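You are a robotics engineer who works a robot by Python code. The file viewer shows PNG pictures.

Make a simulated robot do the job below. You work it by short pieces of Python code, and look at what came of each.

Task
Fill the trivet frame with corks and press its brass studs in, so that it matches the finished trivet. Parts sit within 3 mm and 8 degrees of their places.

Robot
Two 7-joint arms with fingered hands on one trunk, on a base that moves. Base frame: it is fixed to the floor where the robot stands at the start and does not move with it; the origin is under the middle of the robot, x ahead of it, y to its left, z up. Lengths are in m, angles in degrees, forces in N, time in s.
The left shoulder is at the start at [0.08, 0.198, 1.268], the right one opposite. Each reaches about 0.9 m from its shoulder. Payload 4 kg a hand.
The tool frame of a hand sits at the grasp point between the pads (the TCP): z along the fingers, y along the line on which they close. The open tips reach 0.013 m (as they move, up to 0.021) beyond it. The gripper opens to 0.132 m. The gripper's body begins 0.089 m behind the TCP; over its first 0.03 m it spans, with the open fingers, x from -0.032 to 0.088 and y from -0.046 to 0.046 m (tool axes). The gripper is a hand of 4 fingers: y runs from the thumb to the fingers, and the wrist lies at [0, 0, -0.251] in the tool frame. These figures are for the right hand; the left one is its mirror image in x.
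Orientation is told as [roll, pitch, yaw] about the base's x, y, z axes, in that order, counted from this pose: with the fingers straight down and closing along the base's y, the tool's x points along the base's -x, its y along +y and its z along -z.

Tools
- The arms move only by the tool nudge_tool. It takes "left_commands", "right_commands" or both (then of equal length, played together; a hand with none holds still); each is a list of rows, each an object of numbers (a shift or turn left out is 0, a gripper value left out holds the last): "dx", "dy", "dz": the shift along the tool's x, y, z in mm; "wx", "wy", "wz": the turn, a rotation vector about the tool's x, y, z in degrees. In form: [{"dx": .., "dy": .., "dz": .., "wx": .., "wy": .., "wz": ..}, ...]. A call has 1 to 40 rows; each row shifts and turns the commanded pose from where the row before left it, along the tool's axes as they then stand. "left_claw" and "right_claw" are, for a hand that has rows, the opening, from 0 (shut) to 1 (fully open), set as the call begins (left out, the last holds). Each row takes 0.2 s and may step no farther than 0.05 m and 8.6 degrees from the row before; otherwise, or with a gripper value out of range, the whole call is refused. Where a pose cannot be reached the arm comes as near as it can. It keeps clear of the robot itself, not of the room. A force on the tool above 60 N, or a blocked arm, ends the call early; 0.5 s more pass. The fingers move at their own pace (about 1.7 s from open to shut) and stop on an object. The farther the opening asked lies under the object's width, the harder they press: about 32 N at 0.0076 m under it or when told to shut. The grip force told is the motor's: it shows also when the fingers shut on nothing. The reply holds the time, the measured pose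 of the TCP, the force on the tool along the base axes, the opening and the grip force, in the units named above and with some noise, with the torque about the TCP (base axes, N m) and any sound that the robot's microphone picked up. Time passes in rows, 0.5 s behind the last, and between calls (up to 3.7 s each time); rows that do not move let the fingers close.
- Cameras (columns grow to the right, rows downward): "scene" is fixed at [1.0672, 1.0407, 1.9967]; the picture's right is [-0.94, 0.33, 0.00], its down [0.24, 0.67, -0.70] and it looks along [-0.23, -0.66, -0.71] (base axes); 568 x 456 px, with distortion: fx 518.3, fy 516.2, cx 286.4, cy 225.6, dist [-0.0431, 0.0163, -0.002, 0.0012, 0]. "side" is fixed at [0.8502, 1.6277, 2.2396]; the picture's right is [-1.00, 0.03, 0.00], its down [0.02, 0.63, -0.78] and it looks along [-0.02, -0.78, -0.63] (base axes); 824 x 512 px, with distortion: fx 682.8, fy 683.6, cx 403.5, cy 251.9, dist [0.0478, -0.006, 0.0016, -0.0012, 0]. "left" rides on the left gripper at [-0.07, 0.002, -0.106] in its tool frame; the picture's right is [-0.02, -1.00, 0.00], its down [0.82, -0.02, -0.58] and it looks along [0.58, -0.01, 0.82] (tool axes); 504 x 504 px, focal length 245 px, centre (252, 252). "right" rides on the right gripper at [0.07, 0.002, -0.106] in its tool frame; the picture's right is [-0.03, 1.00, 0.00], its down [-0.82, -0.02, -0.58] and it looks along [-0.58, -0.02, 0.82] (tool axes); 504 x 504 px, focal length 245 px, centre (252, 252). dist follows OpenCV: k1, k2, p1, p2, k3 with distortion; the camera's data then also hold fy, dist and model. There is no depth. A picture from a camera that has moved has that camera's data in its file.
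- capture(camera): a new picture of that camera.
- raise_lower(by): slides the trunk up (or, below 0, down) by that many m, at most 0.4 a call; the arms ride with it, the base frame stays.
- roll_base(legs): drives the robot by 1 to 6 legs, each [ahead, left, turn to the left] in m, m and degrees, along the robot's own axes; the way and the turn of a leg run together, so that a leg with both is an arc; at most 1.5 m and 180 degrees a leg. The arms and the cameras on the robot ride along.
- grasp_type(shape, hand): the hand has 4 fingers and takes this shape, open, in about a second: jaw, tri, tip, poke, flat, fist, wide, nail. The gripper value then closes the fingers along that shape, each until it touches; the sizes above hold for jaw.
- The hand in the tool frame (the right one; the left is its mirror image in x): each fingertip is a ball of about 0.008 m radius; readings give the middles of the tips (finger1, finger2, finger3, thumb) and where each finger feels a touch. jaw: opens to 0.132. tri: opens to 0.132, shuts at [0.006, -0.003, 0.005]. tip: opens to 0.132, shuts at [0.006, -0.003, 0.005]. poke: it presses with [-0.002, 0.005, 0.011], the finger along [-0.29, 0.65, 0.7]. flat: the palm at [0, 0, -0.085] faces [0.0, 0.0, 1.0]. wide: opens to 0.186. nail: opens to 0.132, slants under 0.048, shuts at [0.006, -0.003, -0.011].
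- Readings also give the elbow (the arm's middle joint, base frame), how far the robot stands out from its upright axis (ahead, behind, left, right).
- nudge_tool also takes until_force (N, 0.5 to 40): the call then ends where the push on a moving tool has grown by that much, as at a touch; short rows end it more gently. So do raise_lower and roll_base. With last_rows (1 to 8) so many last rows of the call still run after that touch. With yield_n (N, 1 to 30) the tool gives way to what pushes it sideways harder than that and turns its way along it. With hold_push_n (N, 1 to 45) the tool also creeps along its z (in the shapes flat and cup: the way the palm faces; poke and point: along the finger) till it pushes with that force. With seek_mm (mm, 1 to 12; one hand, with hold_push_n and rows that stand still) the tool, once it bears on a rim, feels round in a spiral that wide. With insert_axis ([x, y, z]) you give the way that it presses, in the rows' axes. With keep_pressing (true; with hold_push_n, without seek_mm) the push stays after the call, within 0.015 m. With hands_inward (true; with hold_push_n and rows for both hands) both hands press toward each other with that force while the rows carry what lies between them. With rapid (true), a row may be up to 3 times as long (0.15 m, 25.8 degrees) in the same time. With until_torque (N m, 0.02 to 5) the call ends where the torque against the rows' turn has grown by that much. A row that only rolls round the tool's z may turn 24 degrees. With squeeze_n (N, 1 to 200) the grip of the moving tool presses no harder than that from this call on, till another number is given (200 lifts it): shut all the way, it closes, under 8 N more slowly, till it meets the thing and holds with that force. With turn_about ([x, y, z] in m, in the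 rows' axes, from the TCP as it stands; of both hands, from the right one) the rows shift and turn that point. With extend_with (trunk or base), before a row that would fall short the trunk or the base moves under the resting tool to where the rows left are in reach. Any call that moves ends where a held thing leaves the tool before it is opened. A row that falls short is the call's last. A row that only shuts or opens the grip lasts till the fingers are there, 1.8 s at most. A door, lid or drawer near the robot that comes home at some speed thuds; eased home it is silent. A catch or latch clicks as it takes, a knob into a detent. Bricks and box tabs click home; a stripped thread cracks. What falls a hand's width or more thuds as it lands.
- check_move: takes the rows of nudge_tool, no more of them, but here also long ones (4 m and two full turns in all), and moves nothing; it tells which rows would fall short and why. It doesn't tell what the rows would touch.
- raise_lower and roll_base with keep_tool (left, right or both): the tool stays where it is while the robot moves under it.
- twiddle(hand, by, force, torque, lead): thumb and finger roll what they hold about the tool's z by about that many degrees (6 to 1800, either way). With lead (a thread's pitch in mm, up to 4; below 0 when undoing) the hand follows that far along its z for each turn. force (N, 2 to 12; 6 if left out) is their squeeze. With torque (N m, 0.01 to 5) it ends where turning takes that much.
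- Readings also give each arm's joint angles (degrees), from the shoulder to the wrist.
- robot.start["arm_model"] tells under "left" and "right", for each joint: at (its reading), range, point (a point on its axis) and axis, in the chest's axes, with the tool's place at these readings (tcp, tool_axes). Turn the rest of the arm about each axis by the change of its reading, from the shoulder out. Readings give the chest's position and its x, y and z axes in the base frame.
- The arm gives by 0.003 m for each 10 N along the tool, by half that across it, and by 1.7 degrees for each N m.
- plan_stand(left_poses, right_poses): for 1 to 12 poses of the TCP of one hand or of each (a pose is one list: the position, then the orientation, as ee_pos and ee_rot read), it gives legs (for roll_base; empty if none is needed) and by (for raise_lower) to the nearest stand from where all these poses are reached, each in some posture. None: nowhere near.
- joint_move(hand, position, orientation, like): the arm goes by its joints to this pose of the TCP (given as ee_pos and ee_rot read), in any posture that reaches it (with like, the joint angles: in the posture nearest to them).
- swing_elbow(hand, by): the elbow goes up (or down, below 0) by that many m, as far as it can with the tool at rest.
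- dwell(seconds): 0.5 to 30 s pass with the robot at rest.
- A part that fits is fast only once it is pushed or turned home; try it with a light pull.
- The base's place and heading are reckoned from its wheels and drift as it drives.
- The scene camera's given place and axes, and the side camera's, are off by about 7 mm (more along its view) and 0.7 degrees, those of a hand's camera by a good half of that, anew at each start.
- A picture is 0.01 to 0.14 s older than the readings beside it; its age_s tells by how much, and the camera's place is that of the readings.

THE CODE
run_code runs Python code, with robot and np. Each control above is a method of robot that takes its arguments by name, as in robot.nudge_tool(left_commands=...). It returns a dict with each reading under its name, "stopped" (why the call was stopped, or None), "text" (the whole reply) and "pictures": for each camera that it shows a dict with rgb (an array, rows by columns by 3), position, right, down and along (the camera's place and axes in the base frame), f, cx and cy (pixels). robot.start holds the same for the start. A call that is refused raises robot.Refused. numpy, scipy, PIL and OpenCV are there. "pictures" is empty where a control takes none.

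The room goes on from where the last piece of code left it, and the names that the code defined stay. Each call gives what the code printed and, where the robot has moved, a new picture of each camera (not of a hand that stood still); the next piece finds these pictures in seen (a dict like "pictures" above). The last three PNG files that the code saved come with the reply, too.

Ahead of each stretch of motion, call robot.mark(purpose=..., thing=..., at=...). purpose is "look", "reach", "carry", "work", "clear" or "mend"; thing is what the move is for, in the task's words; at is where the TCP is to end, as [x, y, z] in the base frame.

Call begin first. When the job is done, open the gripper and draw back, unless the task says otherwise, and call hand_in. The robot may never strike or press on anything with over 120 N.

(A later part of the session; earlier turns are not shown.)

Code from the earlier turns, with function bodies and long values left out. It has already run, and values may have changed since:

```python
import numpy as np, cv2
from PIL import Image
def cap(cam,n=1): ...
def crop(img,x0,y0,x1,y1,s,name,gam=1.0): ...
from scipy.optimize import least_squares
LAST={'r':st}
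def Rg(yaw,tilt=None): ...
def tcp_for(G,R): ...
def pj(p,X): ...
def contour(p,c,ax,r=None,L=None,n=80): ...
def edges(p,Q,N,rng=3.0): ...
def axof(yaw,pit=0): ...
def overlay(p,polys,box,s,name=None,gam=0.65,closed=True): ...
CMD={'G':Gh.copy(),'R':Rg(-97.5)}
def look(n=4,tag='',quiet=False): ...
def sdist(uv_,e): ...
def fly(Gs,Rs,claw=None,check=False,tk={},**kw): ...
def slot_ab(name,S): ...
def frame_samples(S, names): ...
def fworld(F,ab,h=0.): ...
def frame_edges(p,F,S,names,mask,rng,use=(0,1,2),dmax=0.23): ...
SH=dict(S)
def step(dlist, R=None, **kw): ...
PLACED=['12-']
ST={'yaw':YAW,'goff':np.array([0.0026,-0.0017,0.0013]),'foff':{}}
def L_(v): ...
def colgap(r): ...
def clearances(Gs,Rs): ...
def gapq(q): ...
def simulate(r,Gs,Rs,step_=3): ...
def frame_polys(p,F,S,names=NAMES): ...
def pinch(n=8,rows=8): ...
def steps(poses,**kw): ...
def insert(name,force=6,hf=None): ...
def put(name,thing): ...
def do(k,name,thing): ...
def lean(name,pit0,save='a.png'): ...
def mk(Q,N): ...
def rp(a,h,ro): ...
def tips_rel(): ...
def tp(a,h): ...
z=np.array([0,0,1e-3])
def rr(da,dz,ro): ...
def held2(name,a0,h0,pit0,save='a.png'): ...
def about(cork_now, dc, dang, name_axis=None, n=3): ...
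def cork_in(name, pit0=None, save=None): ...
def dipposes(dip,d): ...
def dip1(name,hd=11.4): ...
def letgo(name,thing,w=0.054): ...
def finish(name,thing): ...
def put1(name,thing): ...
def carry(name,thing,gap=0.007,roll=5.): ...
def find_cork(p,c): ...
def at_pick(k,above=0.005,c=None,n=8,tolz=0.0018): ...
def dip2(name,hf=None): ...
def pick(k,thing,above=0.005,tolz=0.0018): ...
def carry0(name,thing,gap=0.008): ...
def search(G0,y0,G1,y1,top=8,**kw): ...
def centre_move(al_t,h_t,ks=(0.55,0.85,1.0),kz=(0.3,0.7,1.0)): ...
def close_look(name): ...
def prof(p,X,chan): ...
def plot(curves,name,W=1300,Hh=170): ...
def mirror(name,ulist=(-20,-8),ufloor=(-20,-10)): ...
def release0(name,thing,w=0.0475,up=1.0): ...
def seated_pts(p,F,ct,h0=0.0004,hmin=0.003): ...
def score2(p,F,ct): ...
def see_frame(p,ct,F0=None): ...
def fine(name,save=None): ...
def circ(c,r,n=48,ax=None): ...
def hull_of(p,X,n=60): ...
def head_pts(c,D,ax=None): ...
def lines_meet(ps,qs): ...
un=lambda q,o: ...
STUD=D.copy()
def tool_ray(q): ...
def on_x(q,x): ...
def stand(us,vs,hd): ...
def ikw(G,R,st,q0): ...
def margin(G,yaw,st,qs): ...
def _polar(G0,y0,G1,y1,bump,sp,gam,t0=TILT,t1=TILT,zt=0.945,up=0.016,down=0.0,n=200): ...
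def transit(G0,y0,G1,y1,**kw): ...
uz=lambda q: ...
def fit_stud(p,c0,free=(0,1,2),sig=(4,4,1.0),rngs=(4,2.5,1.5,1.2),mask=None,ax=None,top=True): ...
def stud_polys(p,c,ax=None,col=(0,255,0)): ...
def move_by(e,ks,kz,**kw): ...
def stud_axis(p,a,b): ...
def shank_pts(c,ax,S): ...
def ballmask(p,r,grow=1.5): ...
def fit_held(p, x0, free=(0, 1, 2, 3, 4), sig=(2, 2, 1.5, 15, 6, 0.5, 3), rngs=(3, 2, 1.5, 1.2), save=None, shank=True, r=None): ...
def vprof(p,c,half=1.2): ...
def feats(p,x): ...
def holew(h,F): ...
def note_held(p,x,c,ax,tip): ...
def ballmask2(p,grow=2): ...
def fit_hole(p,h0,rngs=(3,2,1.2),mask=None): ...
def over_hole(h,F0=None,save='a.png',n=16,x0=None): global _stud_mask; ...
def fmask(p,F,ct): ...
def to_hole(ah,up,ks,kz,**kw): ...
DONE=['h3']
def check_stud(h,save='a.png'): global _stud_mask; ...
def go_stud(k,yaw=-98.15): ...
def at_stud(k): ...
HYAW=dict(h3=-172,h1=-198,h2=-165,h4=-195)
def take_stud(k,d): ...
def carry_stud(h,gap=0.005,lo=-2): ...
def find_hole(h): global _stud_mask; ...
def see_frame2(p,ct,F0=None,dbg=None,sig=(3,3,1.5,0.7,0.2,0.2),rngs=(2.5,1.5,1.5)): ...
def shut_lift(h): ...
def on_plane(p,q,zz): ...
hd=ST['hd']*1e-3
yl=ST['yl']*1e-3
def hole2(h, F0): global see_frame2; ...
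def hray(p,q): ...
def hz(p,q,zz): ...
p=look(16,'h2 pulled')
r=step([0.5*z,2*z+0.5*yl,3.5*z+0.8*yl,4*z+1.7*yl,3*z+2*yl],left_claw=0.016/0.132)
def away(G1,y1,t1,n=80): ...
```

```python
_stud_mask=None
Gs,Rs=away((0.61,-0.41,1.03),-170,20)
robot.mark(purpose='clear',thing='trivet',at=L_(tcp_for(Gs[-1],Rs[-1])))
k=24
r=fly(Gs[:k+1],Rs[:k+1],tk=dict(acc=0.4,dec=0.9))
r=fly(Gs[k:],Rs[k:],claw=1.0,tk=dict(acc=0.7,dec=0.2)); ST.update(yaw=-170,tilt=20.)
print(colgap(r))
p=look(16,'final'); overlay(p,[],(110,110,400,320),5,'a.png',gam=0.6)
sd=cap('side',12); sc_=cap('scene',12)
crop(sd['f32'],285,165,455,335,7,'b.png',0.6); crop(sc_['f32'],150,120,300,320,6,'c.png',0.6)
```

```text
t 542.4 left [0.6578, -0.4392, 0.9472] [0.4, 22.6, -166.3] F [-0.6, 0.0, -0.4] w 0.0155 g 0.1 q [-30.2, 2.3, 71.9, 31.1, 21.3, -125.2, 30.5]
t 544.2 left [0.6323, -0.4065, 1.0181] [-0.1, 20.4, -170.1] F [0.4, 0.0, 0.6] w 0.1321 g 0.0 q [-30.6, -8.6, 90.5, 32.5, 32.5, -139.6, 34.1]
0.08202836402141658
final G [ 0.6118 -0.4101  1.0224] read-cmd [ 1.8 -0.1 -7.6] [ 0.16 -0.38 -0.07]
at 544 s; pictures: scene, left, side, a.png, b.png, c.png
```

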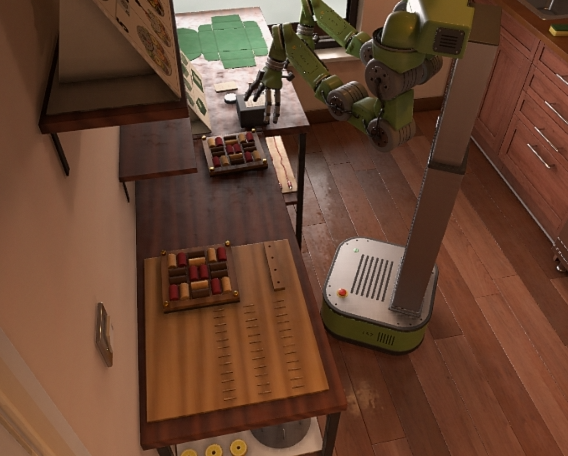

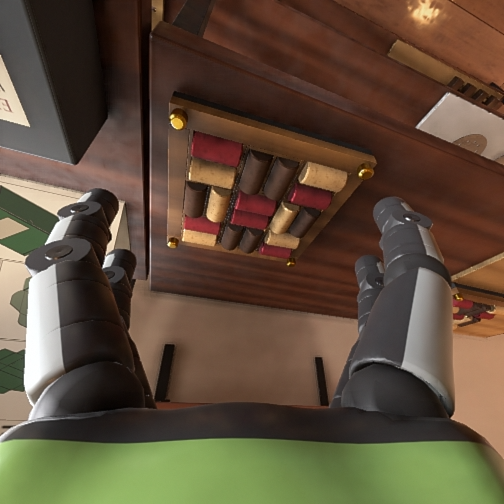

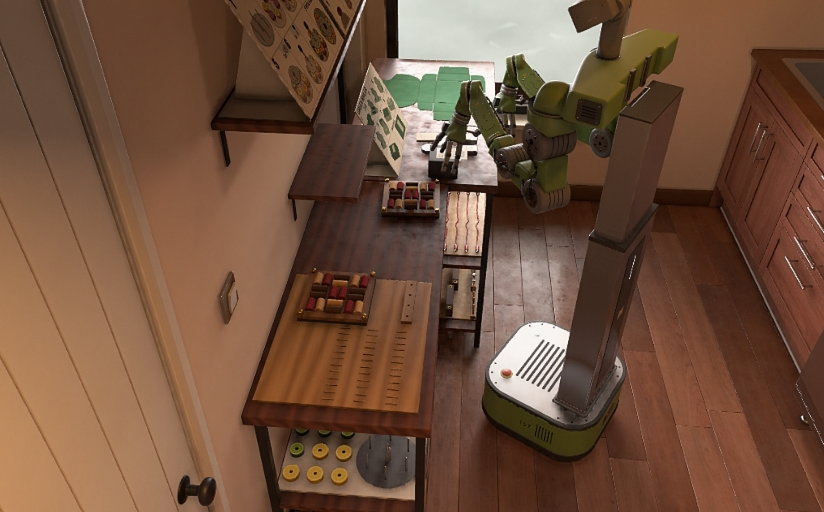

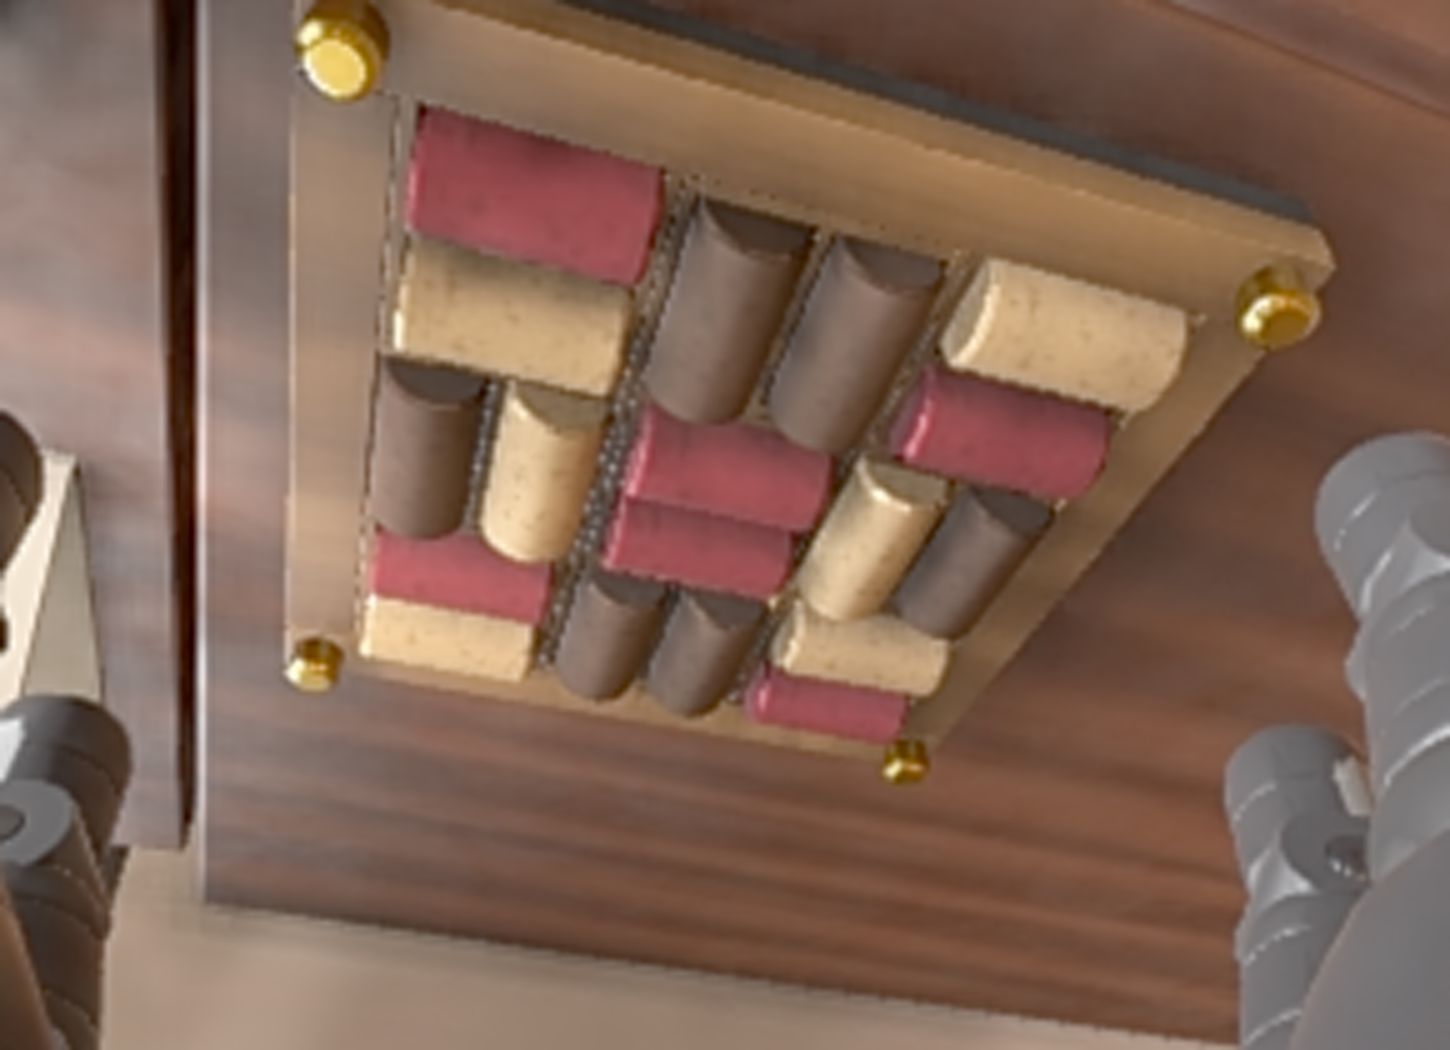

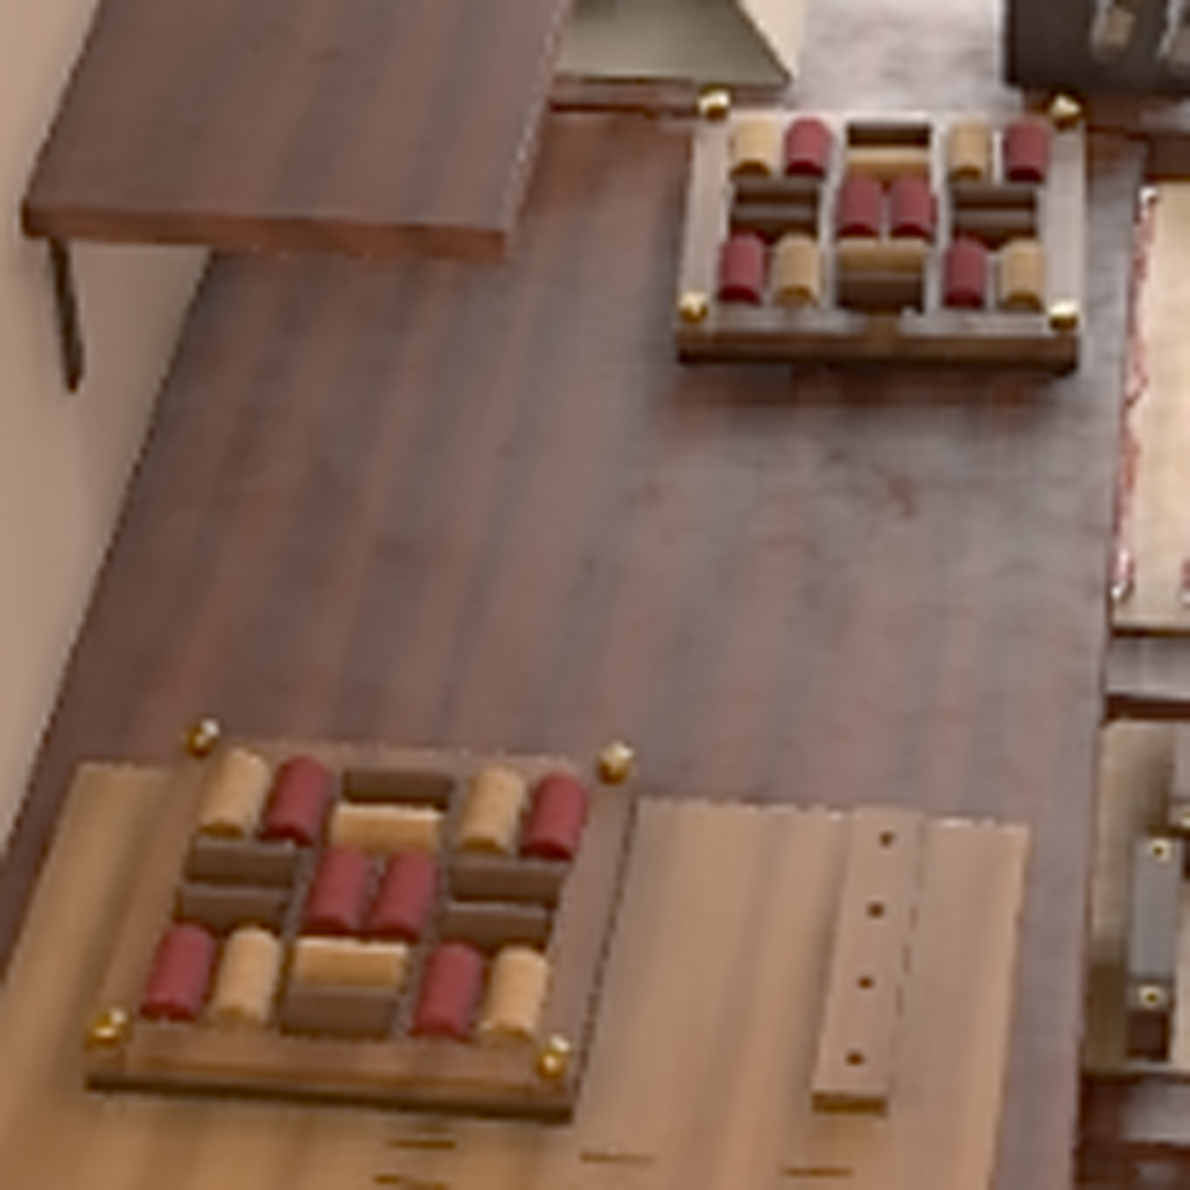

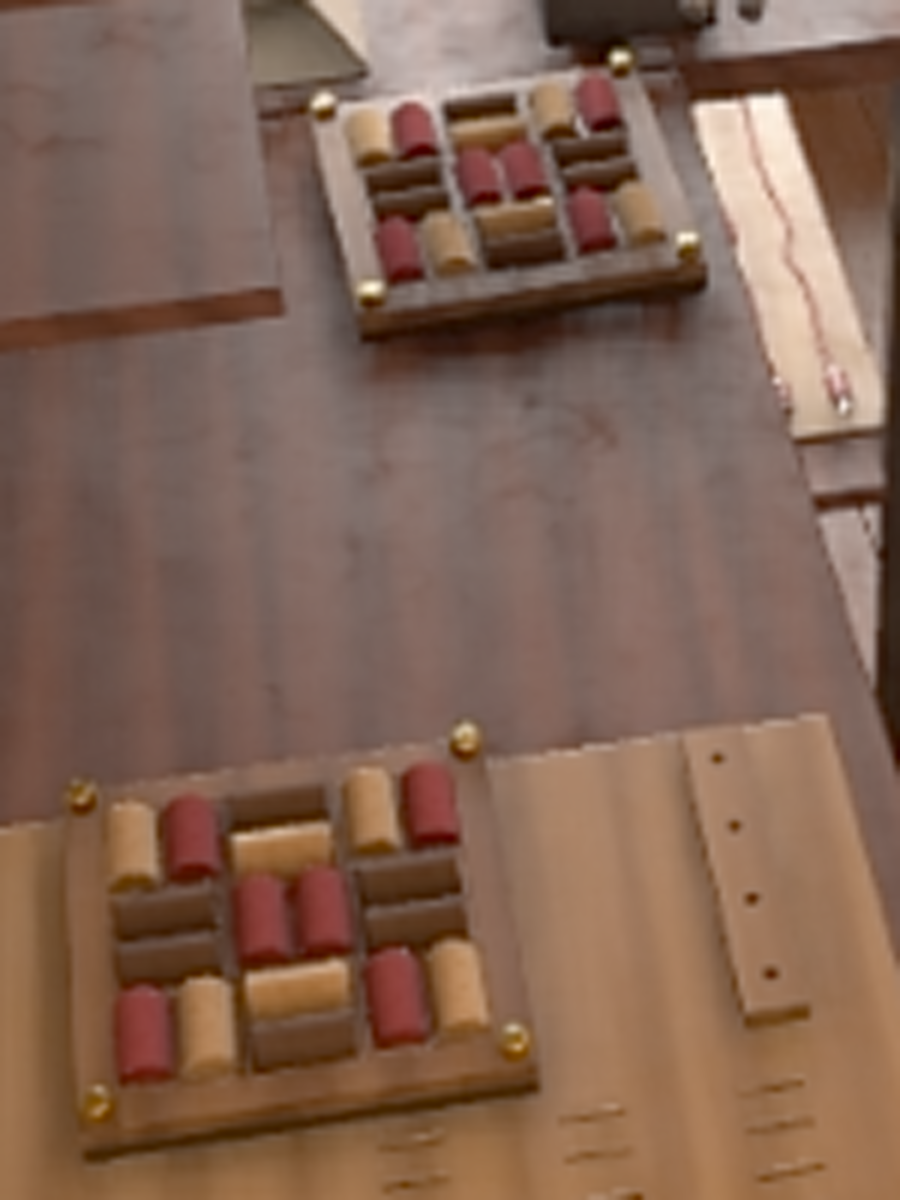

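```python
p=look(24,'final',quiet=True)
# frame pose from the four studs and the frame edges
F=np.r_[0.7425,-0.3818,0.8840,-4.65,0,0]
ab=frame_samples(SH,[])[0]
sc6=np.array([1e-3]*3+[1]*3)
for rng in (3,2,1.5,1.2):
    ok,e2,N2,w2=frame_edges(p,F,SH,[],np.zeros((504,504),np.uint8),rng,dmax=0.5)
    obs_=[]
    for h in HYAW:
        c=holew(h,F)+[0,0,STUD[3]+0.0005]; Q,N=hull_of(p,head_pts(c,STUD),20); e,g=edges(p,Q,N,rng); obs_.append((h,e,np.minimum(g/.06,1)))
    def f(d):
        F2=F+np.r_[d,0,0]*sc6
        return np.concatenate([0.5*(w2*((pj(p,fworld(F2,ab))-e2)*N2).sum(1))[ok]]+[w*sdist(pj(p,head_pts(holew(h,F2)+[0,0,STUD[3]+0.0005],STUD)),e) for h,e,w in obs_]+[d/5])
    s=least_squares(f,np.zeros(4),loss='soft_l1',f_scale=0.3,jac=lambda d:np.array([(f(d+0.02*np.eye(4)[i])-f(d))/0.02 for i in range(4)]).T,max_nfev=15); F=F+np.r_[s.x,0,0]*sc6
print(F.round(4),np.median(np.abs(s.fun)))
polys=frame_polys(p,F,SH,[])
for h in HYAW: polys+=stud_polys(p,holew(h,F)+[0,0,STUD[3]],None,(255,0,255))
for nm in PLACED:
    a,b,ha,hb=slot_ab(nm,SH); c=fworld(F,[(a,b)],0.0004)[0]; polys.append((contour(p,c,axof(F[3]+(90 if hb>ha else 0)))[0],(0,200,255)))
overlay(p,polys,(155,85,390,275),7,'a.png',gam=0.6)
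print('px per mm at the centre',np.linalg.norm(pj(p,F[:3]+[0,0,0.014])-pj(p,F[:3]+[0,0,0.013])))
# anything else moved? first and last side pictures
s0=robot.start['pictures']['side']['rgb'].astype(float); s1=cap('side',8)['f32']
Image.fromarray(np.hstack([cv2.resize((255*(np.clip(x[50:430,240:510],0,255)/255)**0.7).astype(np.uint8),None,fx=3,fy=3,interpolation=cv2.INTER_CUBIC) for x in(s0,s1)])).save('b.png')
```

```text
[ 0.7419 -0.3808  0.8852 -4.576   0.      0.    ] 0.21279767929809654
px per mm at the centre 0.6304892293053683
at 544 s; pictures: a.png, b.png
```

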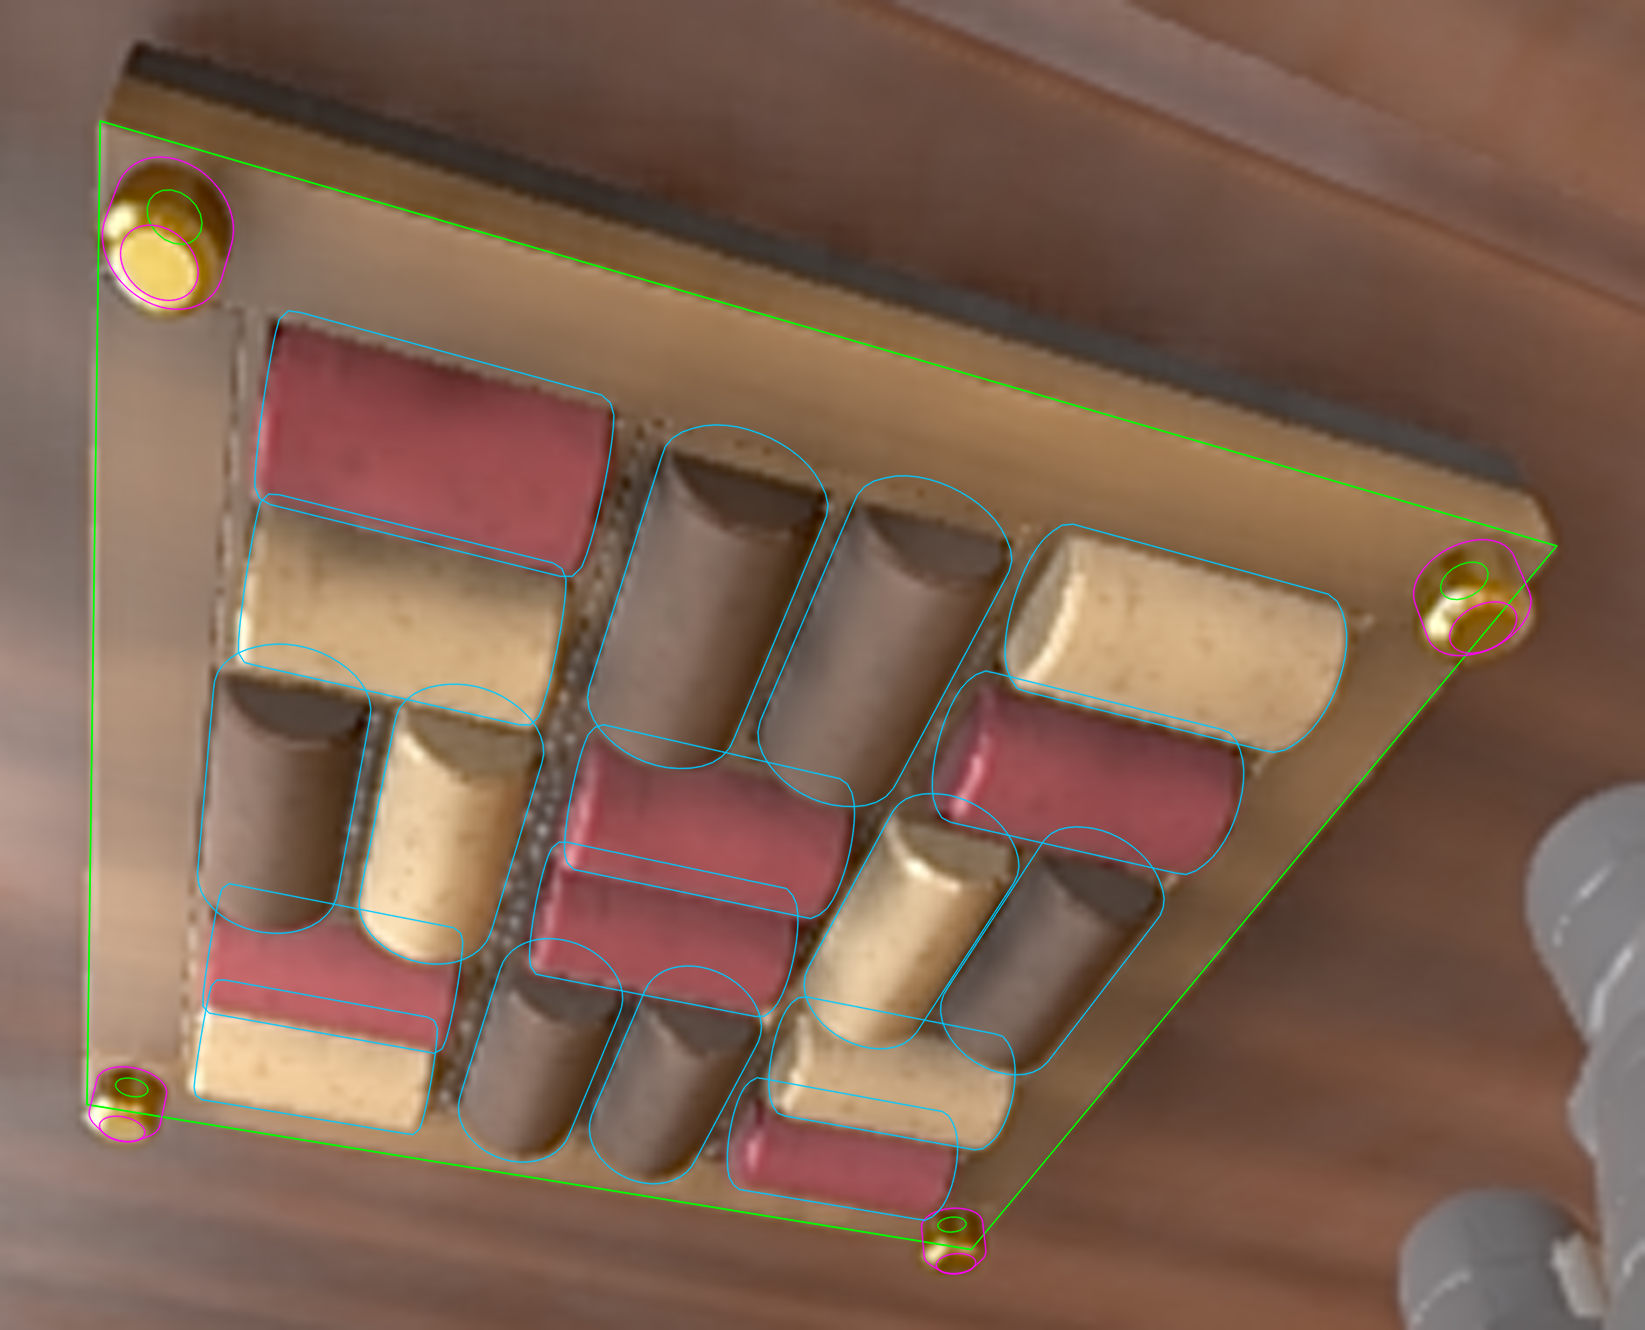

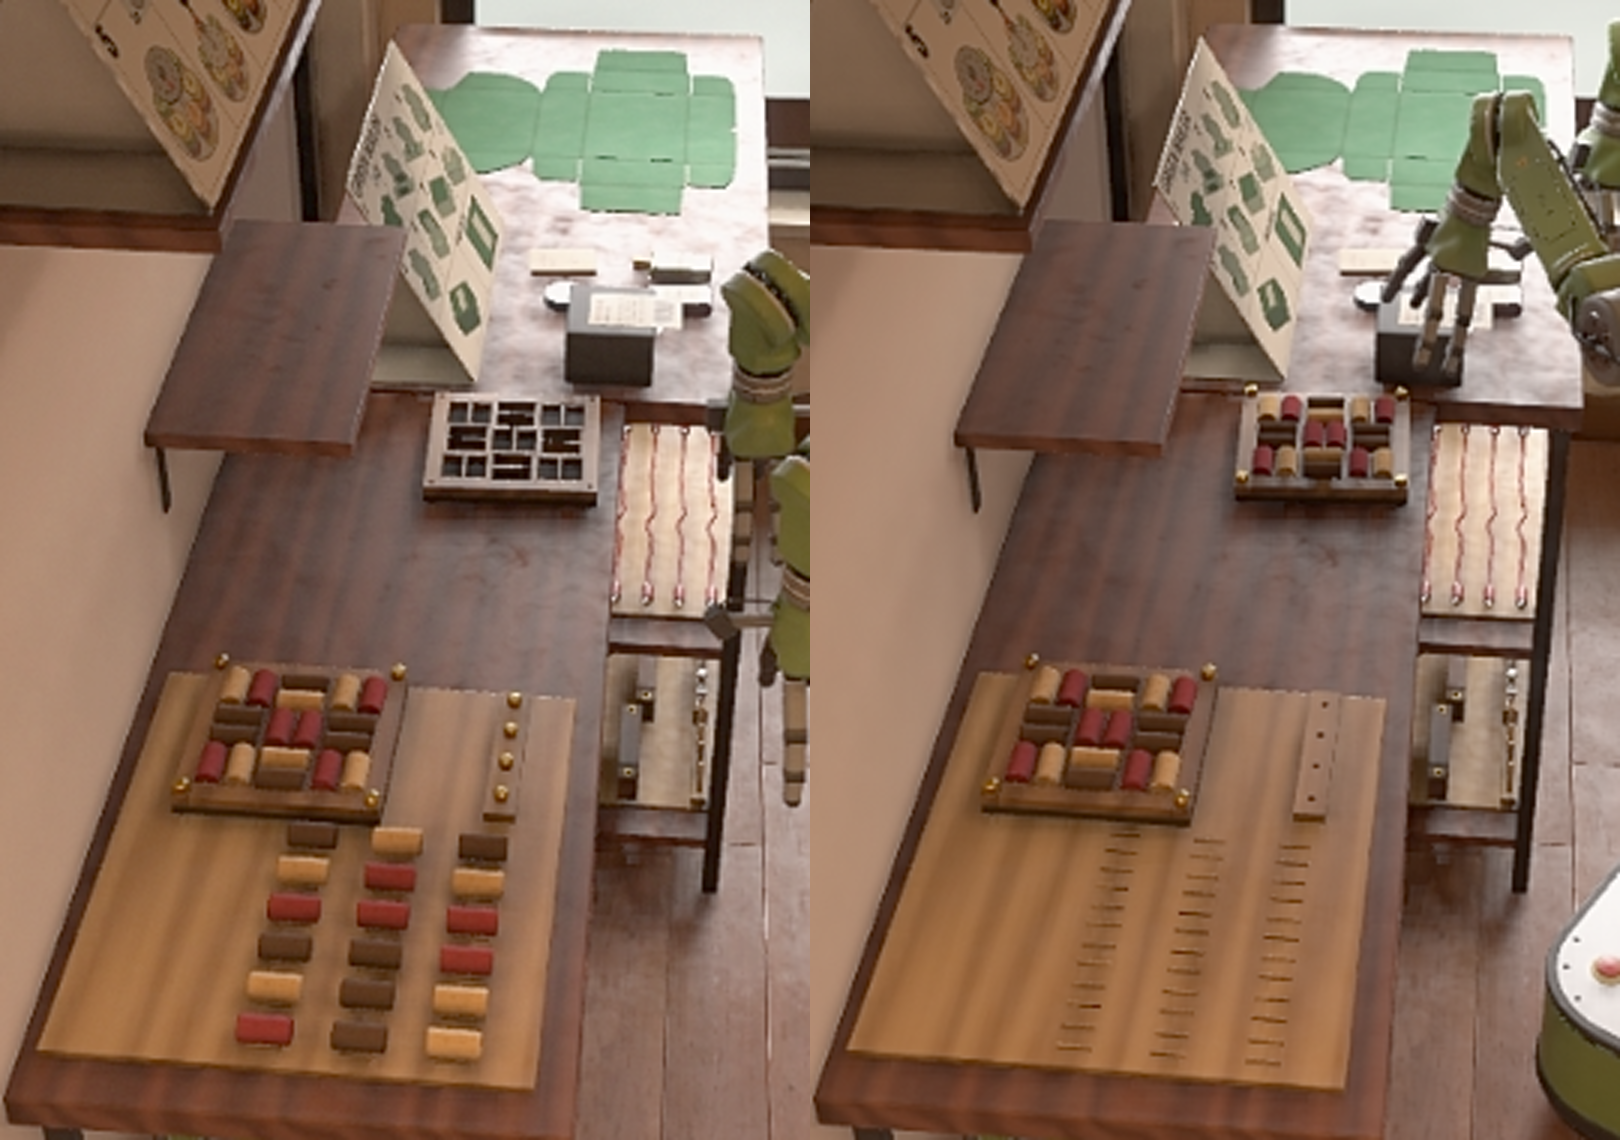

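Request:
hand_in()

```text
Handed in.
```

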